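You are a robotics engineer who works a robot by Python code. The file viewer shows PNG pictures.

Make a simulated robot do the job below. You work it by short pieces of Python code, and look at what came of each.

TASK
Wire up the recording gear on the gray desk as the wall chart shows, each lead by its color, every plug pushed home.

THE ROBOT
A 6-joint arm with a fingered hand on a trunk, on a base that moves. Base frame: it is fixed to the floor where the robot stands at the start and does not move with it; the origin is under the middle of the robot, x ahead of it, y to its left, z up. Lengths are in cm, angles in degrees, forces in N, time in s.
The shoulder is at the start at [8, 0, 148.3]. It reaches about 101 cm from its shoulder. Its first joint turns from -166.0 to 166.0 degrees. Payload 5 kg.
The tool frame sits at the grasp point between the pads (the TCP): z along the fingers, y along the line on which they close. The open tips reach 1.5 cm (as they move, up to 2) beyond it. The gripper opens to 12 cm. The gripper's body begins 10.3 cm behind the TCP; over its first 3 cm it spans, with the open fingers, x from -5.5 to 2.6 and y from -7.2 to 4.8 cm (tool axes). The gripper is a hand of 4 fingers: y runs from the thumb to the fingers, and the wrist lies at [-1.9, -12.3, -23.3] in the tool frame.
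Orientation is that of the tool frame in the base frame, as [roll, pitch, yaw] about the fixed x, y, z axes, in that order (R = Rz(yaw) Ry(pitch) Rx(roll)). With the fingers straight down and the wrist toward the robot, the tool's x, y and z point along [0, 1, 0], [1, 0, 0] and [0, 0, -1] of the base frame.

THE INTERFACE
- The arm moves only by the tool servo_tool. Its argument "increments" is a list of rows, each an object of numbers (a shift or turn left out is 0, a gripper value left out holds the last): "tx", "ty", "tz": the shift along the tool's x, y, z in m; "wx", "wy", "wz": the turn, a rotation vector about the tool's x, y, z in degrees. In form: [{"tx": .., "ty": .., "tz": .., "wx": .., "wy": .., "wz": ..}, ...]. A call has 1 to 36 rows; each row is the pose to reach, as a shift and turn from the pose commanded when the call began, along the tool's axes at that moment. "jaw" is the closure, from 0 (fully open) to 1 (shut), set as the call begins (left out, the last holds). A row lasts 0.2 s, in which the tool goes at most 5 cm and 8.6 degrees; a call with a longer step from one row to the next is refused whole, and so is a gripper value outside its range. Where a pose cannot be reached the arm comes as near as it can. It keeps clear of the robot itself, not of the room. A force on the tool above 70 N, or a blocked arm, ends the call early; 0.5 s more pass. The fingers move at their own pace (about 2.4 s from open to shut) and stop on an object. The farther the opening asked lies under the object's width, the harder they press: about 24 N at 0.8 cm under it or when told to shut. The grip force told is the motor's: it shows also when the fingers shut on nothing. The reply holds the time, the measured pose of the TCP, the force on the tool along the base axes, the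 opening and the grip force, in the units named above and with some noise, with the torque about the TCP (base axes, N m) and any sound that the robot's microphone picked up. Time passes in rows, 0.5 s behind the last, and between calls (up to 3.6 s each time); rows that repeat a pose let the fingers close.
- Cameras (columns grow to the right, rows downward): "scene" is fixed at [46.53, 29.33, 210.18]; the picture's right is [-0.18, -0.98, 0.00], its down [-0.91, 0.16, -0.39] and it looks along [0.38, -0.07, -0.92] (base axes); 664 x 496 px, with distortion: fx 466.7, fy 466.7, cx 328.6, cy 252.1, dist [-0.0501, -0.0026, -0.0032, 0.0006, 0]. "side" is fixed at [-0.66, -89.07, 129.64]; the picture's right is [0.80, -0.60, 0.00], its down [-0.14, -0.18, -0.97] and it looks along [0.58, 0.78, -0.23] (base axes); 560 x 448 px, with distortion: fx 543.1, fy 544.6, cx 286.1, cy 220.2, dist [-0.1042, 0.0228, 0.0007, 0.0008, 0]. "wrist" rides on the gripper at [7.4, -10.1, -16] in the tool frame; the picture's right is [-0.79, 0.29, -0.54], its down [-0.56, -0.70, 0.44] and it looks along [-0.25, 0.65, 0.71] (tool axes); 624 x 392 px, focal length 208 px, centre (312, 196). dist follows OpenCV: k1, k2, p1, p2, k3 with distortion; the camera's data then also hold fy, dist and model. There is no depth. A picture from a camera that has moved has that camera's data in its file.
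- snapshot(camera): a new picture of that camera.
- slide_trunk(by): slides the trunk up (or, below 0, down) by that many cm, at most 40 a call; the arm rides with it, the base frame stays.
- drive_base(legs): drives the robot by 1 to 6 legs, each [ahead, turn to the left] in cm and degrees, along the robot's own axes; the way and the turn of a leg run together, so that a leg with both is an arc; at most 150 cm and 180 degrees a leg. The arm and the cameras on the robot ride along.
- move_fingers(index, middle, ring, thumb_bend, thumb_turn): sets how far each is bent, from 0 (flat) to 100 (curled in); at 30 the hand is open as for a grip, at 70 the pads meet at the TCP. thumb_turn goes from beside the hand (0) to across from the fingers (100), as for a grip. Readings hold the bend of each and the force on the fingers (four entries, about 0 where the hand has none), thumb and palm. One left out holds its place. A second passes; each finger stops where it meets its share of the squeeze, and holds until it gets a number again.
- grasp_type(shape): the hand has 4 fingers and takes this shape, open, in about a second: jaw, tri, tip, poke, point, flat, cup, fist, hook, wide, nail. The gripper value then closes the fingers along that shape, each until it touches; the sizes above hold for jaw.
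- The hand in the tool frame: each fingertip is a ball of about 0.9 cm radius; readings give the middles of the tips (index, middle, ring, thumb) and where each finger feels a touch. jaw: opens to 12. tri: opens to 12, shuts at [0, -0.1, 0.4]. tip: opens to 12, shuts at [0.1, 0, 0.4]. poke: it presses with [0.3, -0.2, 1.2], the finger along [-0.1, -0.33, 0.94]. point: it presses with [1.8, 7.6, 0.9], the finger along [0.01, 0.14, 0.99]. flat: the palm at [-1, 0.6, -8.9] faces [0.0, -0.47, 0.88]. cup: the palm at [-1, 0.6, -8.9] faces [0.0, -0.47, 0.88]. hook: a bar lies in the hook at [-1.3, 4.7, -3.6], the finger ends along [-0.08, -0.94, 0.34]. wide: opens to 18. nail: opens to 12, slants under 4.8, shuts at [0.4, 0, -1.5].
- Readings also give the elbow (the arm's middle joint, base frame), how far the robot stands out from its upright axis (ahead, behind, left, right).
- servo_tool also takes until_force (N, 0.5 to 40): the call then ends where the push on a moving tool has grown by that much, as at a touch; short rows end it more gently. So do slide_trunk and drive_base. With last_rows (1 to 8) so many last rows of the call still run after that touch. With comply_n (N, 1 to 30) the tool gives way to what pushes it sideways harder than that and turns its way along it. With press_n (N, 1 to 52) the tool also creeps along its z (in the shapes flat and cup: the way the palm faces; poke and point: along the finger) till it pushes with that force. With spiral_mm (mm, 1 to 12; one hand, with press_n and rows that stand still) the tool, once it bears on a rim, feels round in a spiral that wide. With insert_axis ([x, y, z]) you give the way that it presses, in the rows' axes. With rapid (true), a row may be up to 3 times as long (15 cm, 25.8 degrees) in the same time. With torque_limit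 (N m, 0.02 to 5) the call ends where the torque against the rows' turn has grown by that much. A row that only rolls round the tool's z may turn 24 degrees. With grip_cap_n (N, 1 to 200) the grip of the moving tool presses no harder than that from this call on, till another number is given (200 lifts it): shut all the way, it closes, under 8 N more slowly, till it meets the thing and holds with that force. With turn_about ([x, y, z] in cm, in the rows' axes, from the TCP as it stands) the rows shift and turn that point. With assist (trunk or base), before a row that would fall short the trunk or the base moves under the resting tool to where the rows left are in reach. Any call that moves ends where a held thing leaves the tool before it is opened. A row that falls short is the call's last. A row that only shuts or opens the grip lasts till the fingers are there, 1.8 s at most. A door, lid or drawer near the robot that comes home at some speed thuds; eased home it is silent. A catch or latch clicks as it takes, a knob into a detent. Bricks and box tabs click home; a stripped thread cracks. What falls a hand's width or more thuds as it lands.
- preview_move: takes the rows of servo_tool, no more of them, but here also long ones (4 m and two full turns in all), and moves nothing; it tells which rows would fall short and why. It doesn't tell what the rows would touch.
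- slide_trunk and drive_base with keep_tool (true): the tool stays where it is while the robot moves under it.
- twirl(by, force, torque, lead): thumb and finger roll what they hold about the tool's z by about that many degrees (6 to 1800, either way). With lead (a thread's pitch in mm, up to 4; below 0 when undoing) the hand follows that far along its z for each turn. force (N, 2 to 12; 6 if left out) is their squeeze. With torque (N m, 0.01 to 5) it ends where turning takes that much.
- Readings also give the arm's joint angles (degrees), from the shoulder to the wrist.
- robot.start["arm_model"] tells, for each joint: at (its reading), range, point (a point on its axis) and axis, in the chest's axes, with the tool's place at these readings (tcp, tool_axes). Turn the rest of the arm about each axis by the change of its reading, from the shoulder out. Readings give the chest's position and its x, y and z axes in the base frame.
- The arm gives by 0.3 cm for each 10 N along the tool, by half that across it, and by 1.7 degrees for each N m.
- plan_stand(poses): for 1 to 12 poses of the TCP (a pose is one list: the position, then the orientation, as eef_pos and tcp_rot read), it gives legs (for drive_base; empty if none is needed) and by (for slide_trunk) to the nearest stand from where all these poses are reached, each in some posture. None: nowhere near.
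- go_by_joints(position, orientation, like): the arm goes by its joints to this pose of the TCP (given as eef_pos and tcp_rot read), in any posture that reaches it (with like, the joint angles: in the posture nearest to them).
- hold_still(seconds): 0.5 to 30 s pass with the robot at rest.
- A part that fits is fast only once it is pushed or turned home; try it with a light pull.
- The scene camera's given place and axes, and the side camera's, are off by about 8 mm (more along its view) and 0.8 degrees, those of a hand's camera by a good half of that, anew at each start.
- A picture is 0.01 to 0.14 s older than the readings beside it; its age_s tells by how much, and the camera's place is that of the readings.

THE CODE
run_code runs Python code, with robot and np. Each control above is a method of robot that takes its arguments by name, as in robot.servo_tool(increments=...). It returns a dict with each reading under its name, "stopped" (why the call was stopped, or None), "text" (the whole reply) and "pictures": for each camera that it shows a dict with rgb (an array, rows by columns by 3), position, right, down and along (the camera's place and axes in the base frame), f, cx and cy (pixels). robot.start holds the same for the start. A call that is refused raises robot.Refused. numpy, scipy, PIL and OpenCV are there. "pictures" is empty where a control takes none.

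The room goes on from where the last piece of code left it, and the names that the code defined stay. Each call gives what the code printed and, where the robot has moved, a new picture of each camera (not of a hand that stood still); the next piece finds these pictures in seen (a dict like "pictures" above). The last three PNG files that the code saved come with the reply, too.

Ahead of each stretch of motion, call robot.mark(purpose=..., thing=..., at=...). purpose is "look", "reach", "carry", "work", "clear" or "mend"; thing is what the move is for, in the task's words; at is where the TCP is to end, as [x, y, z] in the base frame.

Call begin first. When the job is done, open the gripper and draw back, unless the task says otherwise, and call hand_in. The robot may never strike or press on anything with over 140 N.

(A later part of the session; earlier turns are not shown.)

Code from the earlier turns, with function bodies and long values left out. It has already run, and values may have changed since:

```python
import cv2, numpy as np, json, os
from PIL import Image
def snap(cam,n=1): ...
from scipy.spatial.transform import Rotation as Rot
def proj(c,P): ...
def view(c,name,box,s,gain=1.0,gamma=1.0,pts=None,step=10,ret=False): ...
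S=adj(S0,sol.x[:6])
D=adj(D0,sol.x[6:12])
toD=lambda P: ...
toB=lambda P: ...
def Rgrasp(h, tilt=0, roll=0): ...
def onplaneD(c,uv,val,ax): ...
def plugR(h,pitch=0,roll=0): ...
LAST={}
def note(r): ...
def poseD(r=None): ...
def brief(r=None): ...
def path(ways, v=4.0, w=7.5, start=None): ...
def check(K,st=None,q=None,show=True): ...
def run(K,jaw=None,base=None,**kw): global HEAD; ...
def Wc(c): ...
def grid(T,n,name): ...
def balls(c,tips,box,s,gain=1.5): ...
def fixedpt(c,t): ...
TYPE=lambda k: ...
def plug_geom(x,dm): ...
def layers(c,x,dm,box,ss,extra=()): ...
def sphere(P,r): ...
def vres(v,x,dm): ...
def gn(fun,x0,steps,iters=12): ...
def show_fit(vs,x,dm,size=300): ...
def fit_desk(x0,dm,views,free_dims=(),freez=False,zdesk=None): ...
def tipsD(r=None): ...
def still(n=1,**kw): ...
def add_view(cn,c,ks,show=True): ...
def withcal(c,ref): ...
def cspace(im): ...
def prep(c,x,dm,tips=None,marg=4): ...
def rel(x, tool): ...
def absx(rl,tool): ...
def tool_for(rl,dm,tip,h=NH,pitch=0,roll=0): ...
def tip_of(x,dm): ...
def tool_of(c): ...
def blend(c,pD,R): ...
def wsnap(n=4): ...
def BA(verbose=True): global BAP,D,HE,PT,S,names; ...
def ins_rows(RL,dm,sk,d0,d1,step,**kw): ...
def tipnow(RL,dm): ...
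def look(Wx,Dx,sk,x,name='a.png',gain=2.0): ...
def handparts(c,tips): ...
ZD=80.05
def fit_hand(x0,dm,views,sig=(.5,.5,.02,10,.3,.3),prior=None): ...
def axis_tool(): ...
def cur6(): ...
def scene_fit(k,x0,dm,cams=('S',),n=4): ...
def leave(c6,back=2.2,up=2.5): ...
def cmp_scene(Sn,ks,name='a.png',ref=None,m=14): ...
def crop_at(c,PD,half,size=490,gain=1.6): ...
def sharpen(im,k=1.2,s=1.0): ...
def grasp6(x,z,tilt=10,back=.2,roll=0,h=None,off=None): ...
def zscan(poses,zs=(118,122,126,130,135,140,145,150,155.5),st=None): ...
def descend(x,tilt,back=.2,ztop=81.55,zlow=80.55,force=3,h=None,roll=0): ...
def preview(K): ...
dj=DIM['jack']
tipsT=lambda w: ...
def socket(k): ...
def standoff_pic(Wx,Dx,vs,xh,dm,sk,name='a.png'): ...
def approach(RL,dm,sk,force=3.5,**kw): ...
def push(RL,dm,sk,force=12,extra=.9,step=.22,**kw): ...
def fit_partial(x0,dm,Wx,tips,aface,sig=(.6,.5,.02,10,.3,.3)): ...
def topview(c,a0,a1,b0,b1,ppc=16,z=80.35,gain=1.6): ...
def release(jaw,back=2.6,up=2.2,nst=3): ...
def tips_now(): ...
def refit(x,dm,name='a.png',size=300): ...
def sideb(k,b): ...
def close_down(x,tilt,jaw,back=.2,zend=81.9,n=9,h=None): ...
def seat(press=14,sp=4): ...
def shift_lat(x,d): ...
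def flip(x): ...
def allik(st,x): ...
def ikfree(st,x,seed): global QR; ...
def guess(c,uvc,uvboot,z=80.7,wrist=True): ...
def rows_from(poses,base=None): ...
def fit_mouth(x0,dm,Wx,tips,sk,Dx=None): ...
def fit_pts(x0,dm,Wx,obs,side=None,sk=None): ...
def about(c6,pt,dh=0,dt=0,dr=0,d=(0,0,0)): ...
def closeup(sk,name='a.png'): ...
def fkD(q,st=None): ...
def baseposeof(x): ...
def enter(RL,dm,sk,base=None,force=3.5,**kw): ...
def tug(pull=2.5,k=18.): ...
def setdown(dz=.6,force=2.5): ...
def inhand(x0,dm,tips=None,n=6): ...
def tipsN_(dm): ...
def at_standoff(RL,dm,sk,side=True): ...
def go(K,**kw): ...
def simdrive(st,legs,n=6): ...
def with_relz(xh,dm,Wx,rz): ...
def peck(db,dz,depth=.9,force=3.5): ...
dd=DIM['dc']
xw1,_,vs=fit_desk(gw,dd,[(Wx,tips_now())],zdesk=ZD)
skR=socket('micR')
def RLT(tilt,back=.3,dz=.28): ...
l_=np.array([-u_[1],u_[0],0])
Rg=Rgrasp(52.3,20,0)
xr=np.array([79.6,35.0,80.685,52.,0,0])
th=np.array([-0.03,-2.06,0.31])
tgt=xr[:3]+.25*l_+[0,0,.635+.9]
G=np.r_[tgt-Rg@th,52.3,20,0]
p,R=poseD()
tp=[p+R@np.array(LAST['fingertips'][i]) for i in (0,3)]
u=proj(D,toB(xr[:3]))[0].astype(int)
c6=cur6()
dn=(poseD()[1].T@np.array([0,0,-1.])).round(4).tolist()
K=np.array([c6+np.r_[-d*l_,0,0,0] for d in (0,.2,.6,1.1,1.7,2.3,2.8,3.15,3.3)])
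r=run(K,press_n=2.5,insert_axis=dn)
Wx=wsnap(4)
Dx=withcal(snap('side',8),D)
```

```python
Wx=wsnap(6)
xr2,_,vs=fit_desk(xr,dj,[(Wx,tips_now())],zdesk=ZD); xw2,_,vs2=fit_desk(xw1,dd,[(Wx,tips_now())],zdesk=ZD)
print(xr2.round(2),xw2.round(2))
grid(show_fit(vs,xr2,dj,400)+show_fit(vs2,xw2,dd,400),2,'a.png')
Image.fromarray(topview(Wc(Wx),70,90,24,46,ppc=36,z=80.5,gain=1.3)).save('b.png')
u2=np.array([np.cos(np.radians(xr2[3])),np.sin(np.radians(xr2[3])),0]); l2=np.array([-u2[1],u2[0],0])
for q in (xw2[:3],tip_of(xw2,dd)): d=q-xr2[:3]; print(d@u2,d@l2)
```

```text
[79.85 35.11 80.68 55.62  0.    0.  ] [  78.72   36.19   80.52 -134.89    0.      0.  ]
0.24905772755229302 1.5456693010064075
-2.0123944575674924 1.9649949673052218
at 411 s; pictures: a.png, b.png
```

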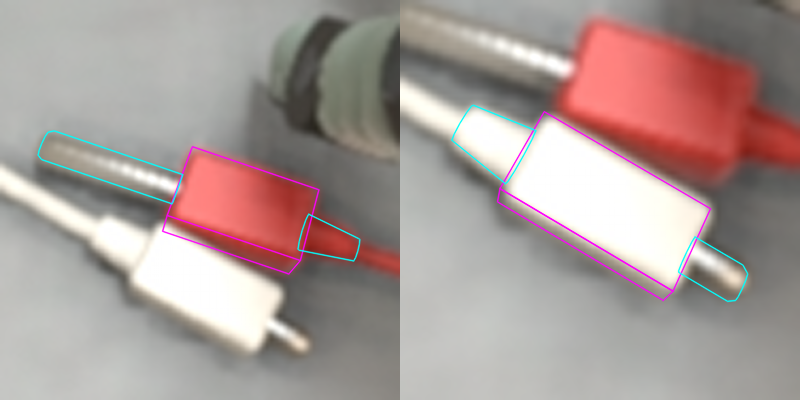

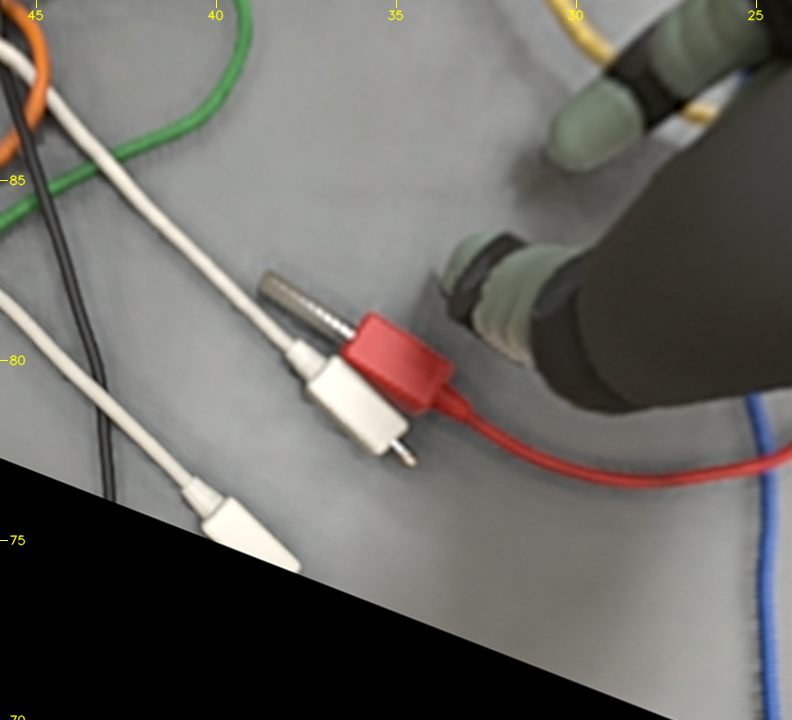

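```python
xr=xr2.copy(); H=55.5; Rg=Rgrasp(H,20,0); th=np.array([0.06,-2.36,0.31])
def TH(al,la,z): 
    p=xr[:3]+al*u2+la*l2; p[2]=z; return np.r_[p-Rg@th,H,20,0]
robot.mark(purpose='reach',thing='red plug',at=toB(TH(-.3,1.9,81.2)[:3]).round(1).tolist())
K=path([TH(-1.2,-1.2,83.4),TH(-3.1,.9,83.1),TH(-3.35,1.2,82.1)],v=1.1,w=3)
K=np.vstack([K,[TH(-3.35,1.2,z) for z in np.arange(81.95,80.8,-.16)]])
check(K)
r=run(K,until_force=3.0)
p,R=poseD(); print([ (p+R@np.array(LAST['fingertips'][i])).round(2) for i in (0,3)])
```

```text
rows 15 maxerr 0.0 margins [129.  57.  31. 158.  47. 144.] clear 12.6 qend [ 35.  -9. 114.   6. -64.  22.]
t=415.4 p=[78.79 31.45 81.57] htr=[55.6 19.9 -0.1] F=[-0.2 -0.6  0.6] T=[-0.02  0.02  0.01] w=2.71 g=0.0 ff=[0.0, 0.0, 0.0, 0.0, 0.3, 0.0] tips=[0.07, 2.25, 0.42],[0.06, -2.36, 0.31] q=[ 35.  -9. 115.   6. -65.  22.] stop=stopped in row 15: the force on the tool changed by as much as was asked; the commanded pose now lies on the row's line, as far along as the tool got
   > touch: [-, -, -, [-0.81, -2.53, 1.4]]
   > joints allow a turn about the tool's z of: [80.0, -130.0]
   > stops so far: 1
   > stopped in row 15: the force on the tool changed by as much as was asked; the commanded pose now lies on the row's line, as far along as the tool got
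[array([80.77, 30.35, 81.2 ]), array([76.94, 32.91, 81.3 ])]
at 415 s; pictures: scene, wrist, side
```

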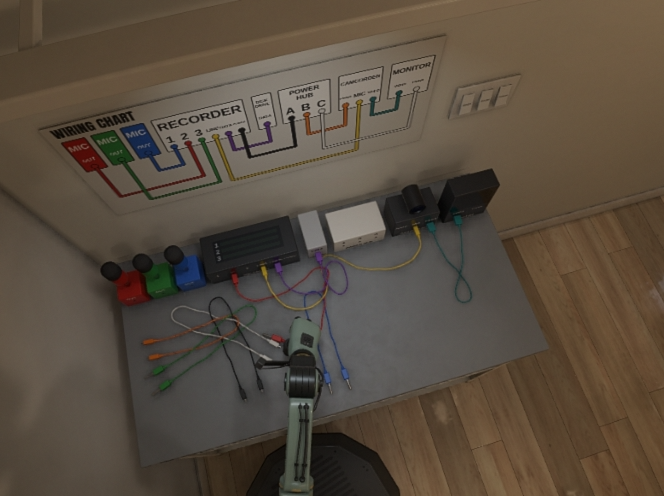

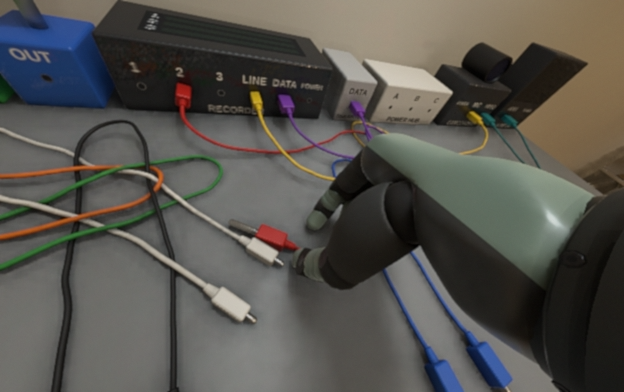

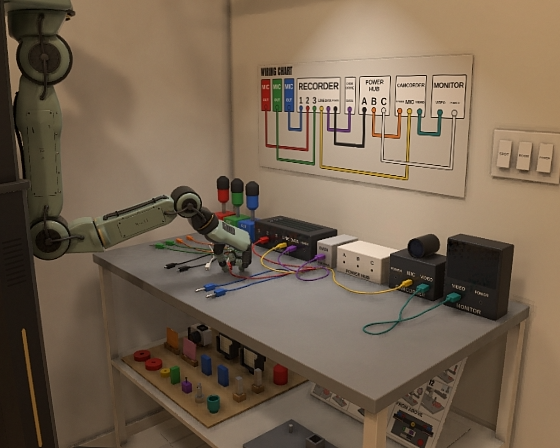

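```python
K=path([TH(-3.0,1.22,81.38),TH(-2.2,1.35,81.38),TH(-1.3,1.7,81.38),TH(-.3,1.95,81.38)],v=.55,w=3)
r=run(K,until_force=4.0)
xr3,Wx=refit(xr,dj,'a.png'); view(Wx,'b.png',(240,170,380,300),6,1.4,.85,step=20)
```

```text
t=417.3 p=[79.97 34.52 81.57] htr=[55.5 19.8  0. ] F=[ 1.  -0.5  1.1] T=[-0.05  0.03  0.  ] w=2.62 g=0.0 ff=[0.0, 0.1, 0.0, 0.0, 1.0, 0.0] tips=[0.07, 2.25, 0.42],[0.05, -2.26, 0.36] q=[ 29.  -9. 114.   2. -64.  28.] stop=None
   > touch: [-, -, -, [-0.73, -2.46, 1.42]]
   > joints allow a turn about the tool's z of: [80.0, -140.0]
   > stops so far: 1
refit [80.3  36.36 80.68 63.85  0.    0.  ] moved [0.45 1.25 8.24]
at 417 s; pictures: scene, wrist, side, a.png, b.png
```

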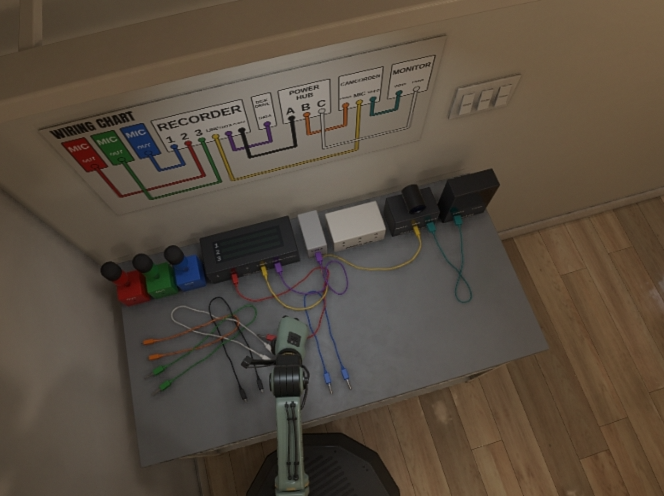

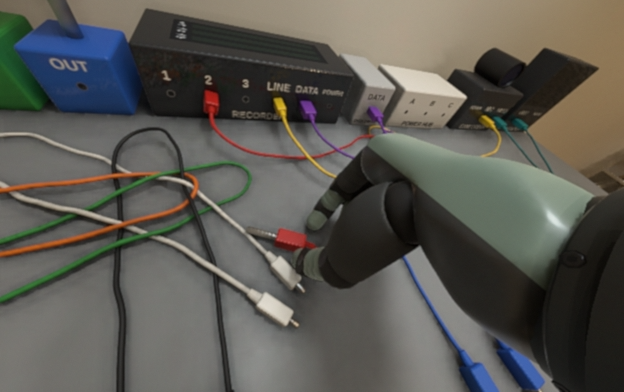

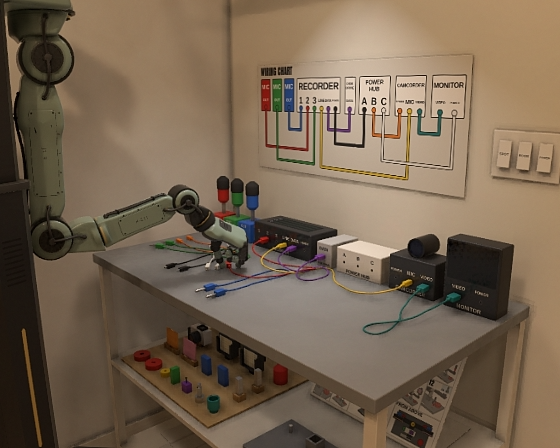

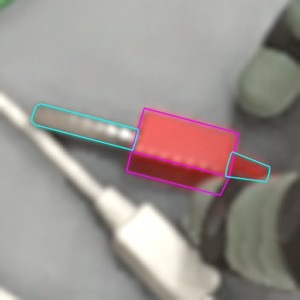

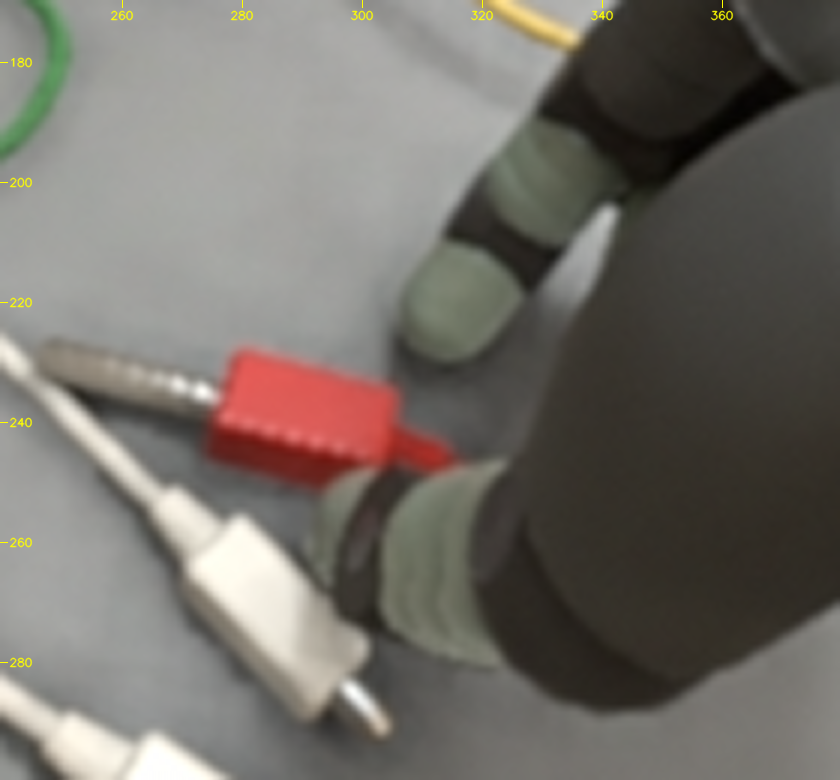

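```python
xr=xr3.copy(); u2=np.array([np.cos(np.radians(xr[3])),np.sin(np.radians(xr[3])),0]); l2=np.array([-u2[1],u2[0],0])
p,R=poseD(); t_=p+R@np.array(LAST['fingertips'][3]); print((t_-xr[:3])@u2,(t_-xr[:3])@l2)
def TH(al,la,z,H): 
    p=xr[:3]+al*u2+la*l2; p[2]=z; return np.r_[p-Rgrasp(H,20,0)@th,H,20,0]
K=path([TH(-1.2,2.1,81.42,58),TH(-.3,2.2,81.42,63)],v=.5,w=2.5)
r=run(K,until_force=4.0)
xr3,Wx=refit(xr,dj,'a.png'); view(Wx,'b.png',(240,170,380,300),6,1.4,.85,step=20)
```

```text
-1.3011260197295307 1.6927467764970892
t=418.7 p=[80.17 35.82 81.91] htr=[63.  20.2  0.3] F=[0.1 1.4 0. ] T=[ 0.    0.02 -0.04] w=2.63 g=0.0 ff=[0.1, 0.0, 0.0, 0.0, 0.1, 0.0] tips=[0.07, 2.25, 0.42],[0.05, -2.26, 0.36] q=[ 30.  -8. 114.   8. -66.  20.] stop=None
   > joints allow a turn about the tool's z of: [80.0, -130.0]
   > stops so far: 1
refit [80.35 36.41 80.68 63.15  0.    0.  ] moved [ 0.05  0.05 -0.71]
at 419 s; pictures: scene, wrist, side, a.png, b.png
```

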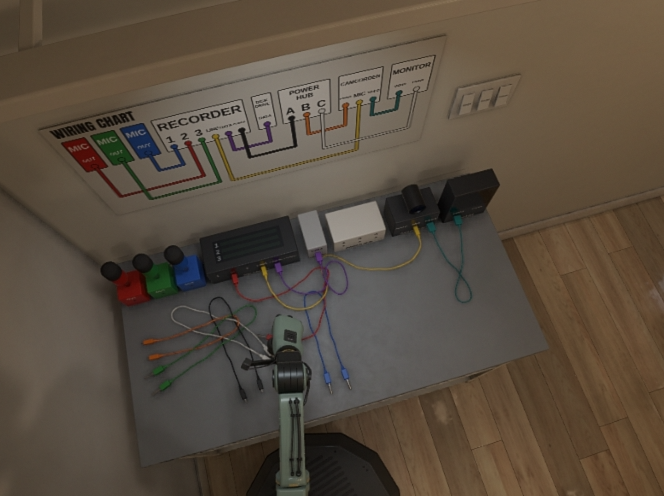

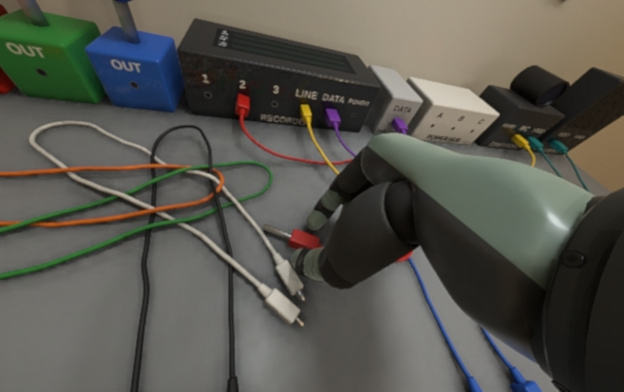

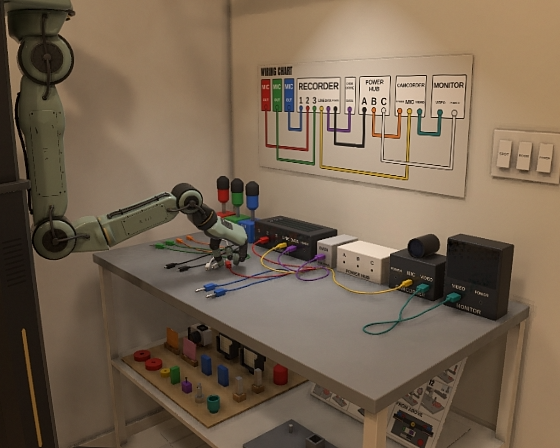

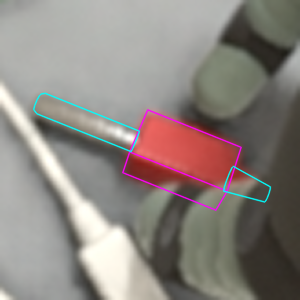

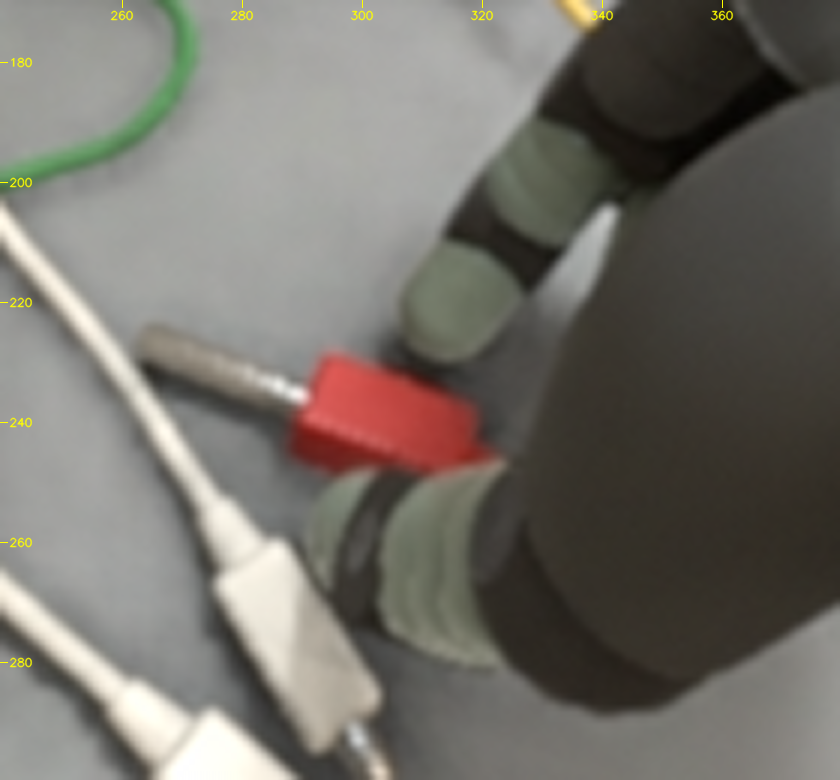

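```python
xr=xr3.copy()
r=setdown(.7,2.5)
r=still(3,jaw=1.0,press_n=3,grip_cap_n=200)
xh,Wx,vs=inhand(xr,dj); RL=rel(xh,tool_of(Wx)); print(xh.round(2),RL[0].round(2),RLT(20)[0].round(2))
grid(show_fit(vs,xh,dj,400),1,'a.png')
```

```text
t=420.0 p=[80.13 35.72 81.6 ] htr=[62.9 20.4  0.3] F=[ 0.1 -0.4  0.9] T=[ 0.02  0.01 -0.05] w=2.63 g=0.1 ff=[0.1, 0.1, 0.1, 0.0, 0.6, 0.0] tips=[0.07, 2.25, 0.42],[0.05, -2.26, 0.36] q=[ 30.  -8. 114.   8. -65.  20.] stop=stopped in row 4: the force on the tool changed by as much as was asked; the commanded pose now lies on the row's line, as far along as the tool got
   > touch: [-, -, -, [-0.6, -2.63, 1.45]]
   > joints allow a turn about the tool's z of: [80.0, -130.0]
   > stops so far: 1
   > stopped in row 4: the force on the tool changed by as much as was asked; the commanded pose now lies on the row's line, as far along as the tool got
t=422.4 p=[80.26 35.9  81.5 ] htr=[62.8 20.2  0.3] F=[0.4 1.  2.2] T=[0.01 0.05 0.  ] w=1.15 g=23.7 ff=[22.5, 0.0, 0.1, 0.0, 25.1, 0.0] tips=[0.25, 1.48, 0.51],[-0.01, -1.2, 0.28] q=[ 30.  -8. 113.   8. -65.  20.] stop=None
   > mean force: [-0.14, 0.54, 3.42]
   > touch: [[0.16, 0.91, 0.45], -, -, [0.0, -0.74, 0.43]]
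   > joints allow a turn about the tool's z of: [80.0, -130.0]
   > stops so far: 1
[80.5  36.43 80.68 64.74  0.    0.  ] [0.24 0.03 0.94] [ 0.29 -0.07  0.79]
at 422 s; pictures: scene, wrist, side, a.png
```

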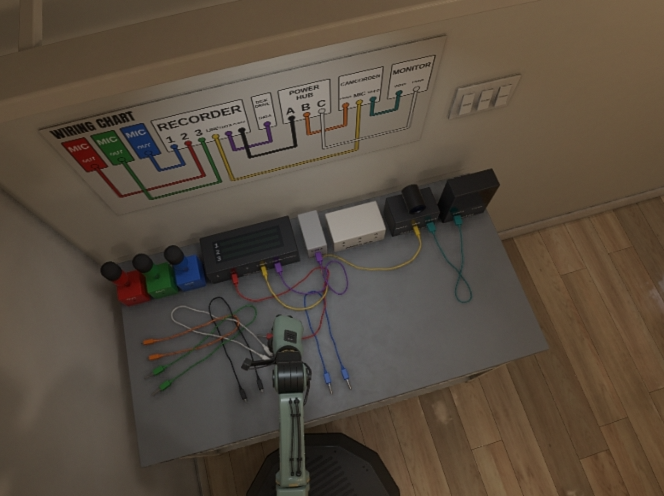

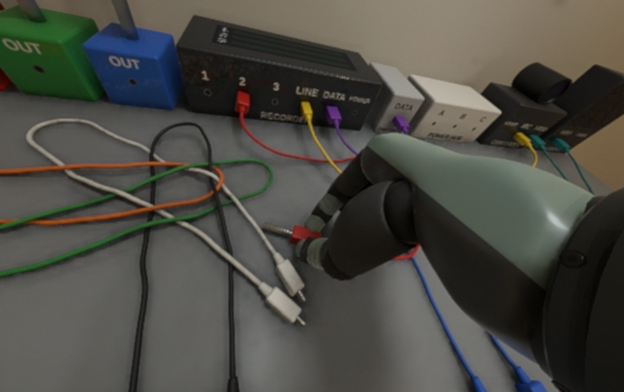

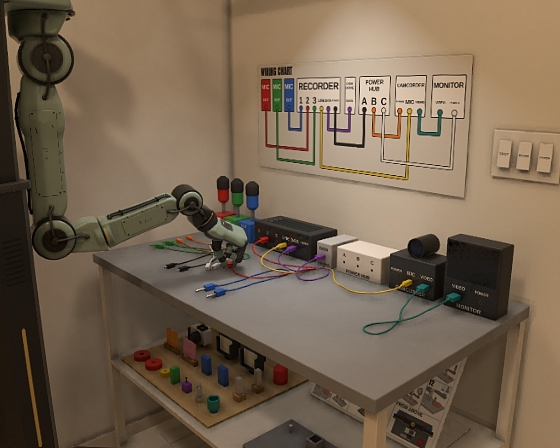

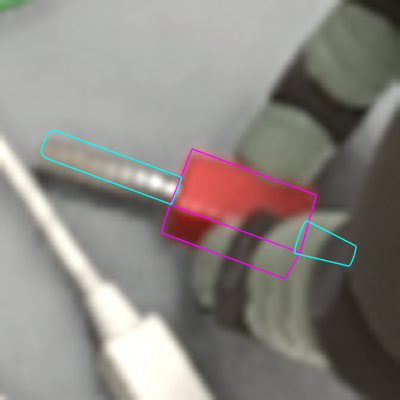

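```python
ROLL=23
SO=tool_for(RL,dj,skR-[1.3,0,0],roll=ROLL); print(SO.round(2))
c6=cur6()
W1=[c6+[.1,-.2,2.5,0,0,0],[84,36.5,88.5,55,20,2],[89,44,91,38,20,8],[91.5,56,90,18,20,15]]
K=path(W1,v=3,w=6); K2=path([[92.6,66,87,5,20,20],SO+[-1,-.5,.4,0,0,0],SO],v=2,w=4,start=K[-1]); check(np.vstack([K,K2]))
robot.mark(purpose='carry',thing='red plug to the red mic OUT',at=toB(SO[:3]).round(1).tolist())
r=go(K)
Sx=withcal(snap('scene',8),S); Image.fromarray(topview(Sx,60,105,0,82,ppc=14)).save('a.png')
```

```text
[94.57 72.01 84.08 -1.81 19.51 23.28]
rows 23 maxerr 0.0 margins [134.  59.  29. 139.  14.  38.] clear 2.8 qend [-18.  38.  59. -21. -92. 134.]
rows 12 maxerr 0.0 margins [134.  59.  29. 140.  15.  77.] clear 13.1 qend [  -6.   21.   96.  -24. -100.   95.]
t=425.3 p=[91.11 56.03 90.04] htr=[18.5 20.1 15.1] F=[ 0.2 -0.3  0.9] T=[-0.02  0.01  0.03] w=1.23 g=11.0 ff=[10.3, 0.1, 0.0, 0.0, 10.0, 0.0] tips=[0.21, 1.48, 0.37],[0.12, -1.33, 0.36] q=[  -6.   20.   97.  -24. -101.   95.] stop=None
   > touch: [[0.17, 0.79, 0.36], -, -, [0.15, -0.7, 0.38]]
   > joints allow a turn about the tool's z of: [30.0, -220.0]
   > stops so far: 1
at 425 s; pictures: scene, wrist, side, a.png
```

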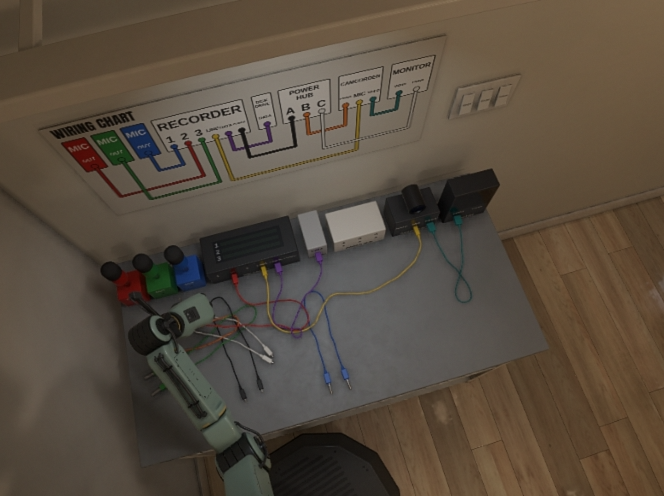

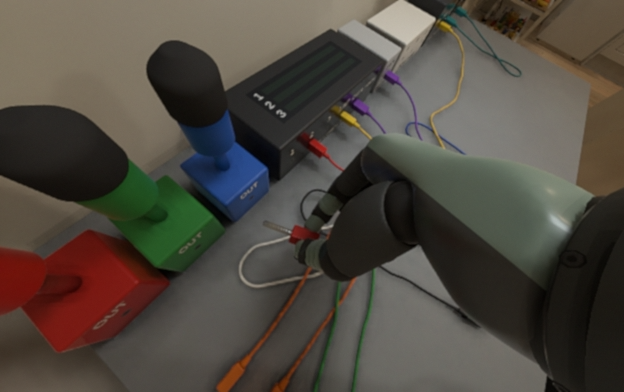

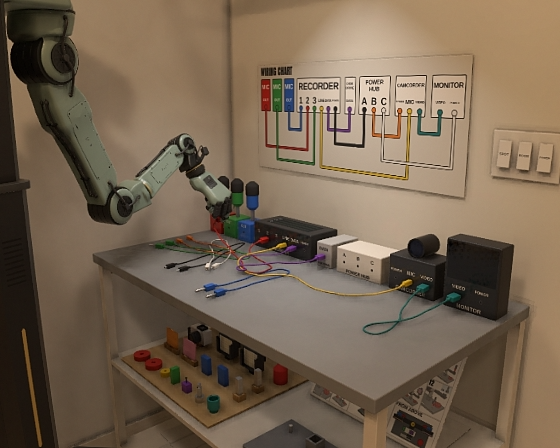

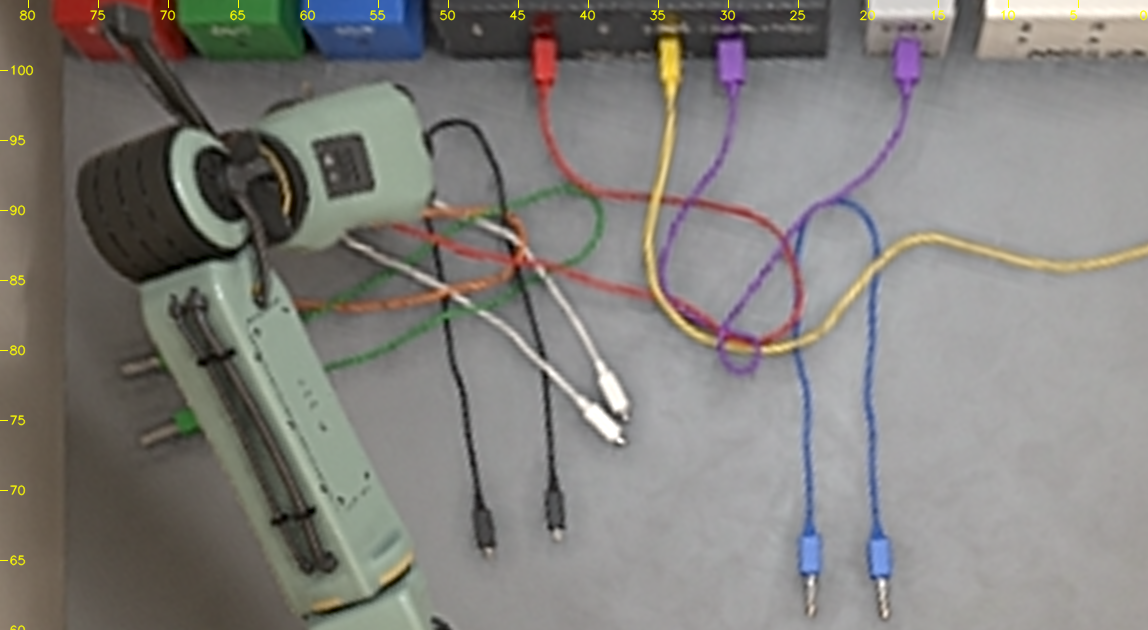

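```python
K2=path([[92.6,66,87,5,20,20],SO+[-1,-.5,.4,0,0,0],SO],v=2,w=4)
r=go(K2,until_force=5)
xh,Wx=at_standoff(RL,dj,skR)
```

```text
rows 11 maxerr 0.0 margins [146.  86.  51. 139.  14.  38.] clear 2.8 qend [-18.  38.  59. -21. -92. 134.]
t=433.1 p=[94.81 71.99 84.11] htr=[-2.1 19.4 23.2] F=[-0.2 -0.7 -0.5] T=[0.   0.01 0.02] w=1.22 g=10.9 ff=[9.8, 0.0, 0.0, 0.0, 9.3, 0.0] tips=[0.21, 1.48, 0.37],[0.01, -1.37, 0.3] q=[-18.  38.  59. -21. -92. 134.] stop=None
   > touch: [[0.05, 0.83, 0.42], -, -, [0.15, -0.62, 0.34]]
   > joints allow a turn about the tool's z of: [50.0, -110.0]
   > stops so far: 1
plug [9.535e+01 7.237e+01 8.333e+01 4.120e+00 4.000e-02 2.295e+01] tip-sk [-1.08  0.37  0.  ] rel [ 0.26 -0.06  0.98]
free pitch [95.37 72.37 83.33  4.24  1.66 22.91] tip-sk [-1.06  0.38  0.12] 1761 1761
at 434 s; pictures: scene, wrist, side, a.png
```

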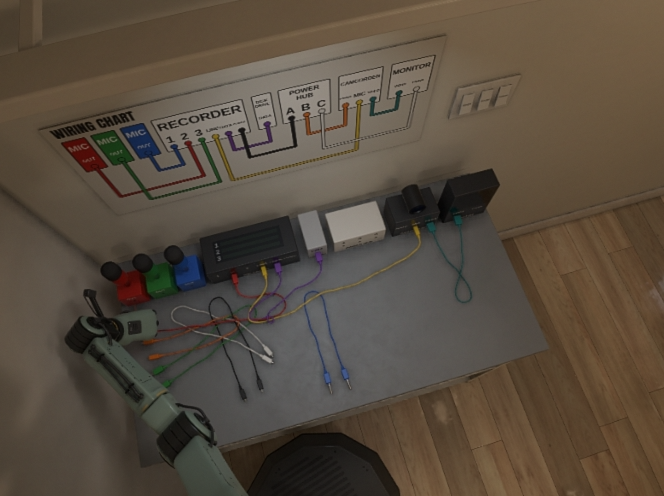

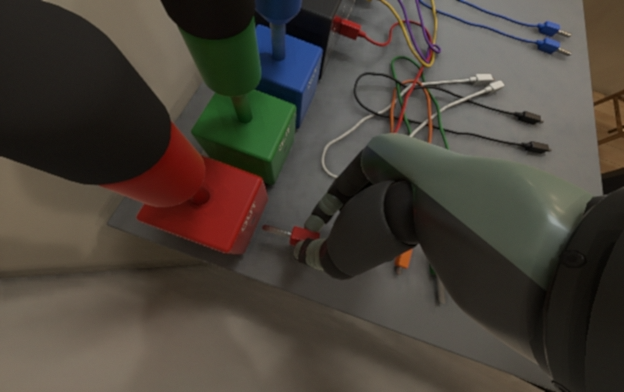

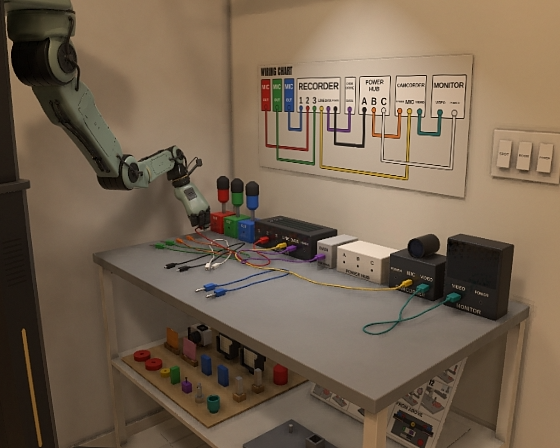

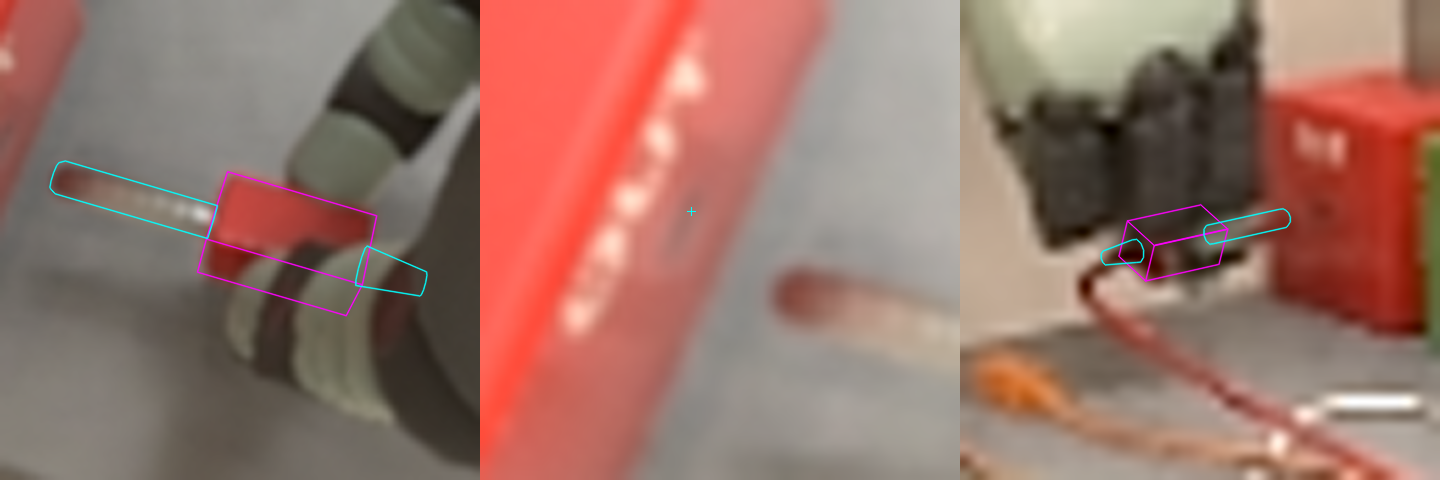

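```python
Ws=dict(Wx); Ws['rgb']=sharpen(Wx['rgb'].astype(np.float32),.8)
i1=view(Ws,'',(244,208,300,248),14,1.8,.8,ret=True,step=5,pts=[proj(Wc(Wx),toB(skR))[0],proj(Wc(Wx),toB(tip_of(xh,dj)))[0]])
Dx=withcal(snap('side',12),D); Ds=dict(Dx); Ds['rgb']=sharpen(Dx['rgb'].astype(np.float32),.8)
u=proj(D,toB(skR))[0].astype(int)
i2=view(Ds,'',(u[0]-24,u[1]-12,u[0]+8,u[1]+16),20,2.5,.7,ret=True,step=5,pts=[proj(D,toB(skR))[0],proj(D,toB(tip_of(xh,dj)))[0]])
Image.fromarray(np.hstack([i1,i2])).save('a.png')
print(proj(Wc(Wx),toB(skR)), toD(Wc(Wx)['position']))
```

```text
[[253.62667388 218.65520792]] [ 96.19719505  74.57534974 104.2721364 ]
at 434 s; pictures: a.png
```

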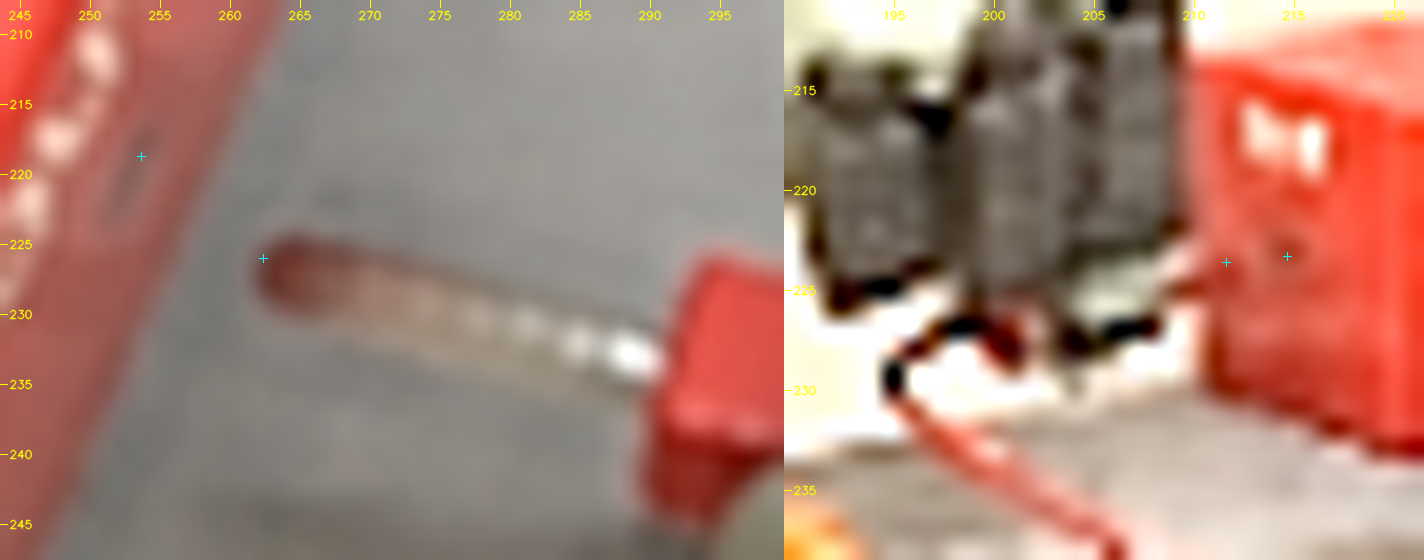

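```python
T_=tool_of(Wx)
print('hole',np.ravel(onplaneD(Wc(Wx),(252.7,220.0),83.33,2)))
def rotpinch(RL,phi,piv=(.1,0,.42)):
    Ry=Rot.from_euler('y',-phi,degrees=True).as_matrix(); piv=np.array(piv); return (piv+Ry@(RL[0]-piv),Ry@RL[1])
Dx=withcal(snap('side',24),D)
tiles=[];t2=[]
for phi in (0,3,6,9):
    x0=absx(rotpinch(RL,phi),T_)
    x1,vs,c=fit_hand(x0,dj,[(Wx,tipsT(dj[1]-.3))],sig=(.15,.15,.02,3,.3,.3))
    print(phi,x0.round(2),x1.round(2),(tip_of(x1,dj)-skR).round(2),round(c))
    tiles+=show_fit(vs,x1,dj,330)
    pts=[proj(D,toB(x1[:3]+plugR(*x1[3:6])@[d,0,0]))[0] for d in (4.28,3,-1.38,-2.5)]
    t2.append(cv2.resize(view(Dx,'',(u[0]-22,u[1]-10,u[0]+4,u[1]+16),13,2.2,.75,ret=True,step=0,pts=pts),(330,330)))
Image.fromarray(np.vstack([np.hstack(tiles),np.hstack(t2)])).save('a.png')
```

```text
hole [100.72923842  72.45672692  83.33      ]
0 [9.532e+01 7.227e+01 8.333e+01 2.100e-01 4.000e-02 2.295e+01] [9.535e+01 7.237e+01 8.333e+01 3.960e+00 5.000e-02 2.292e+01] [-1.08  0.36  0.  ] 1771
3 [95.29 72.28 83.31  1.39 -2.71 23.07] [95.33 72.36 83.31  3.79 -2.65 23.1 ] [-1.1   0.34 -0.21] 1774
6 [95.27 72.28 83.3   2.59 -5.46 23.26] [95.31 72.36 83.3   3.59 -5.38 23.24] [-1.13  0.32 -0.43] 1783
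9 [95.25 72.29 83.29  3.8  -8.21 23.5 ] [95.3  72.35 83.29  3.37 -8.06 23.52] [-1.17  0.3  -0.64] 1779
at 434 s; pictures: a.png
```

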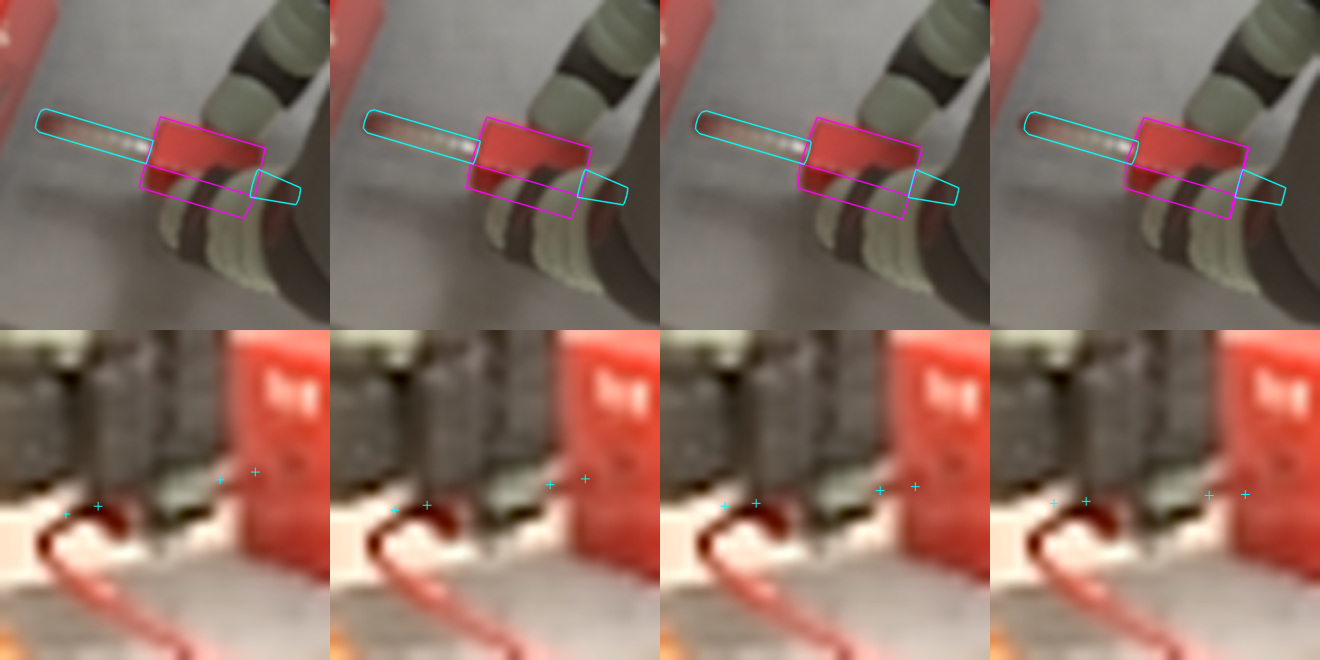

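```python
x0=absx(rotpinch(RL,1.5),T_); x1,vs,c=fit_hand(x0,dj,[(Wx,tipsT(dj[1]-.3))],sig=(.15,.15,.02,3,.3,.3))
RL=rel(x1,T_); skR2=np.array([100.72,72.45,83.42])
robot.mark(purpose='work',thing='red plug into the red mic OUT',at=toB(tool_for(RL,dj,skR2+[2.9,0,0],roll=ROLL)[:3]).round(1).tolist())
r=enter(RL,dj,skR2,tool_of(Wx),roll=ROLL)
Wx=wsnap(6); view(Wx,'a.png',(230,190,340,280),8,1.8,.8,step=10)
```

```text
rows 21 maxerr 0.0 margins [146.  78.  42. 142.  23.  33.] clear 2.1 qend [-17.  46.  44. -22. -85. 139.]
t=436.0 p=[95.92 72.19 84.05] htr=[-4.9 21.1 23.3] F=[ 1.  -0.2  0.3] T=[-0.01 -0.06  0.03] w=1.24 g=17.4 ff=[15.7, 0.0, 0.0, 0.0, 15.1, 0.0] tips=[0.2, 1.41, 0.39],[0.01, -1.37, 0.3] q=[-18.  40.  55. -22. -91. 139.] stop=stopped in row 9: the force on the tool changed by as much as was asked; the commanded pose now lies on the row's line, as far along as the tool got
   > touch: [[0.08, 0.77, 0.38], -, -, [0.13, -0.65, 0.23]]
   > joints allow a turn about the tool's z of: [40.0, -110.0]
   > stops so far: 1
   > stopped in row 9: the force on the tool changed by as much as was asked; the commanded pose now lies on the row's line, as far along as the tool got
tip-sk [ 0.09  0.08 -0.1 ]
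at 438 s; pictures: scene, wrist, side, a.png
```

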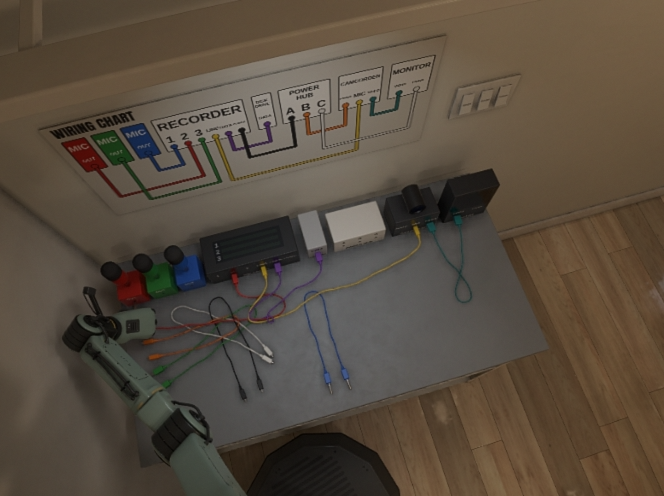

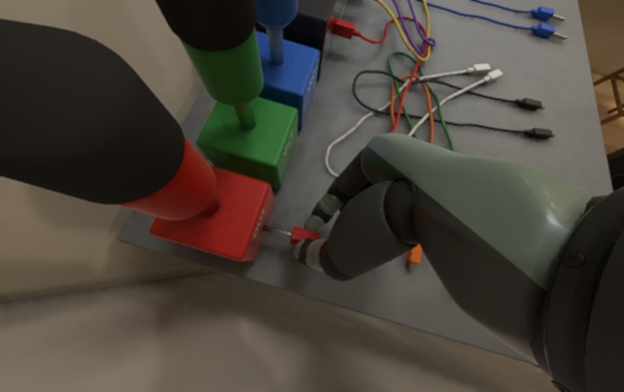

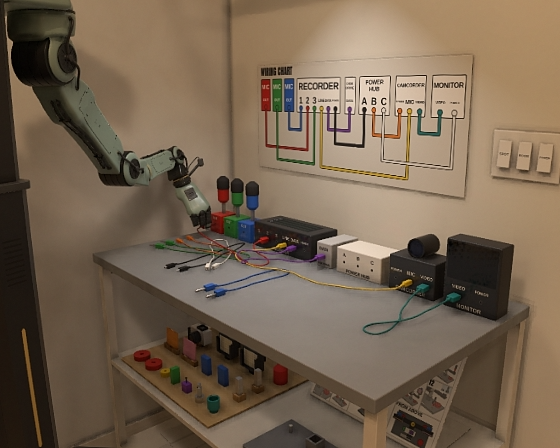

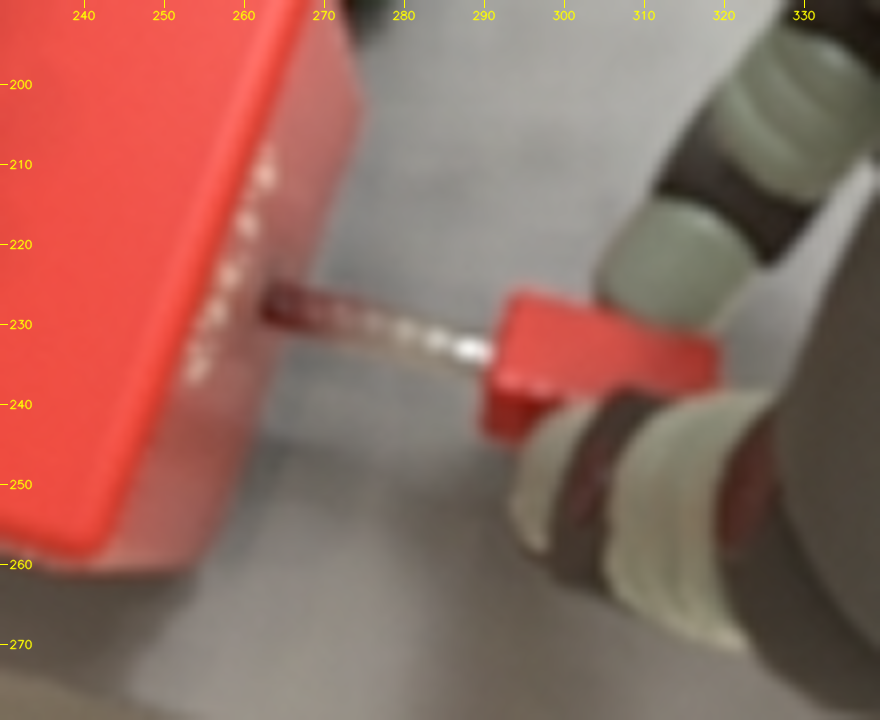

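```python
r=peck(-.12,.22,depth=1.0); print((tipnow(RL,dj)-skR2).round(2))
```

```text
t=440.3 p=[96.88 72.1  84.22] htr=[-4.9 21.1 23.3] F=[-2.2  0.7 -0.4] T=[-0.05  0.02  0.02] w=1.27 g=18.3 ff=[11.5, 0.0, 0.1, 0.1, 10.8, 0.0] tips=[0.19, 1.51, 0.39],[0.01, -1.37, 0.3] q=[-18.  42.  52. -22. -90. 139.] stop=None
   > touch: [[0.13, 0.91, 0.4], -, -, [0.11, -0.7, 0.36]]
   > joints allow a turn about the tool's z of: [40.0, -110.0]
   > stops so far: 1
[1.05 0.   0.07]
at 440 s; pictures: scene, wrist, side
```

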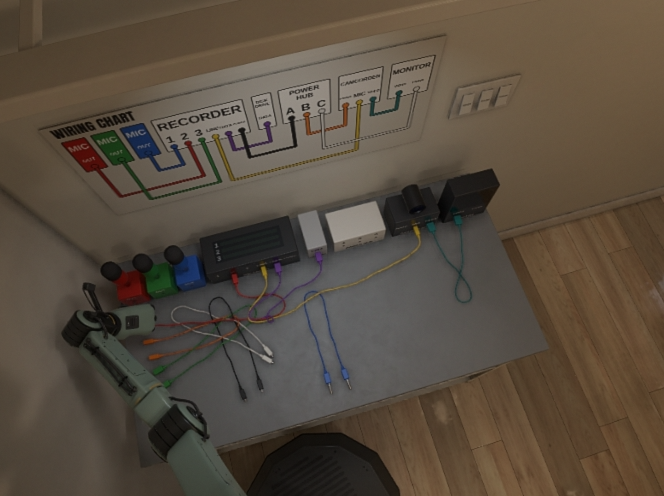

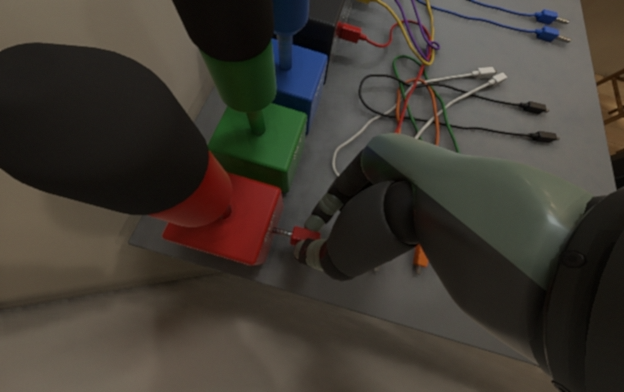

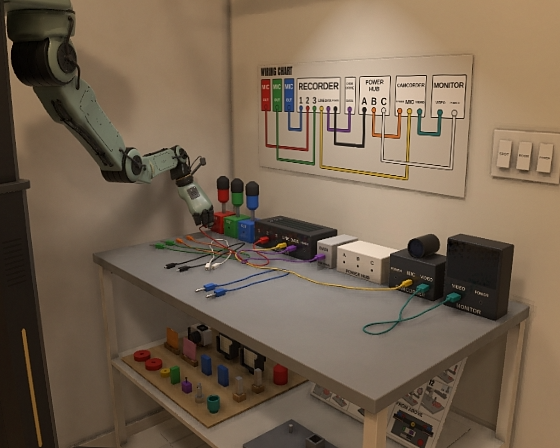

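```python
c6=cur6(); K=np.array([c6+[d,.004*d,0,0,0,0] for d in np.arange(.25,2.4,.25)]); check(K)
r=run(K,until_force=11); print((tipnow(RL,dj)-skR2).round(2))
Wx=wsnap(6); view(Wx,'a.png',(230,190,340,280),8,1.8,.8,step=10)
```

```text
rows 9 maxerr 0.0 margins [147.  78.  41. 142.  26.  33.] clear 2.1 qend [-16.  46.  43. -22. -85. 139.]
t=442.3 p=[97.78 72.07 84.22] htr=[-5.1 20.6 23.1] F=[-1.9  1.6 -1.7] T=[-0.02  0.01  0.  ] w=1.15 g=24.3 ff=[20.7, 0.1, 0.0, 0.1, 21.8, 0.1] tips=[0.26, 1.38, 0.33],[0.01, -1.23, 0.33] q=[-17.  44.  48. -22. -88. 139.] stop=stopped in row 7: the force on the tool changed by as much as was asked; the commanded pose now lies on the row's line, as far along as the tool got
   > touch: [[0.2, 0.86, 0.37], -, -, [0.15, -0.49, 0.29]]
   > joints allow a turn about the tool's z of: [40.0, -110.0]
   > stops so far: 1
   > stopped in row 7: the force on the tool changed by as much as was asked; the commanded pose now lies on the row's line, as far along as the tool got
[ 1.95 -0.04  0.03]
at 442 s; pictures: scene, wrist, side, a.png
```

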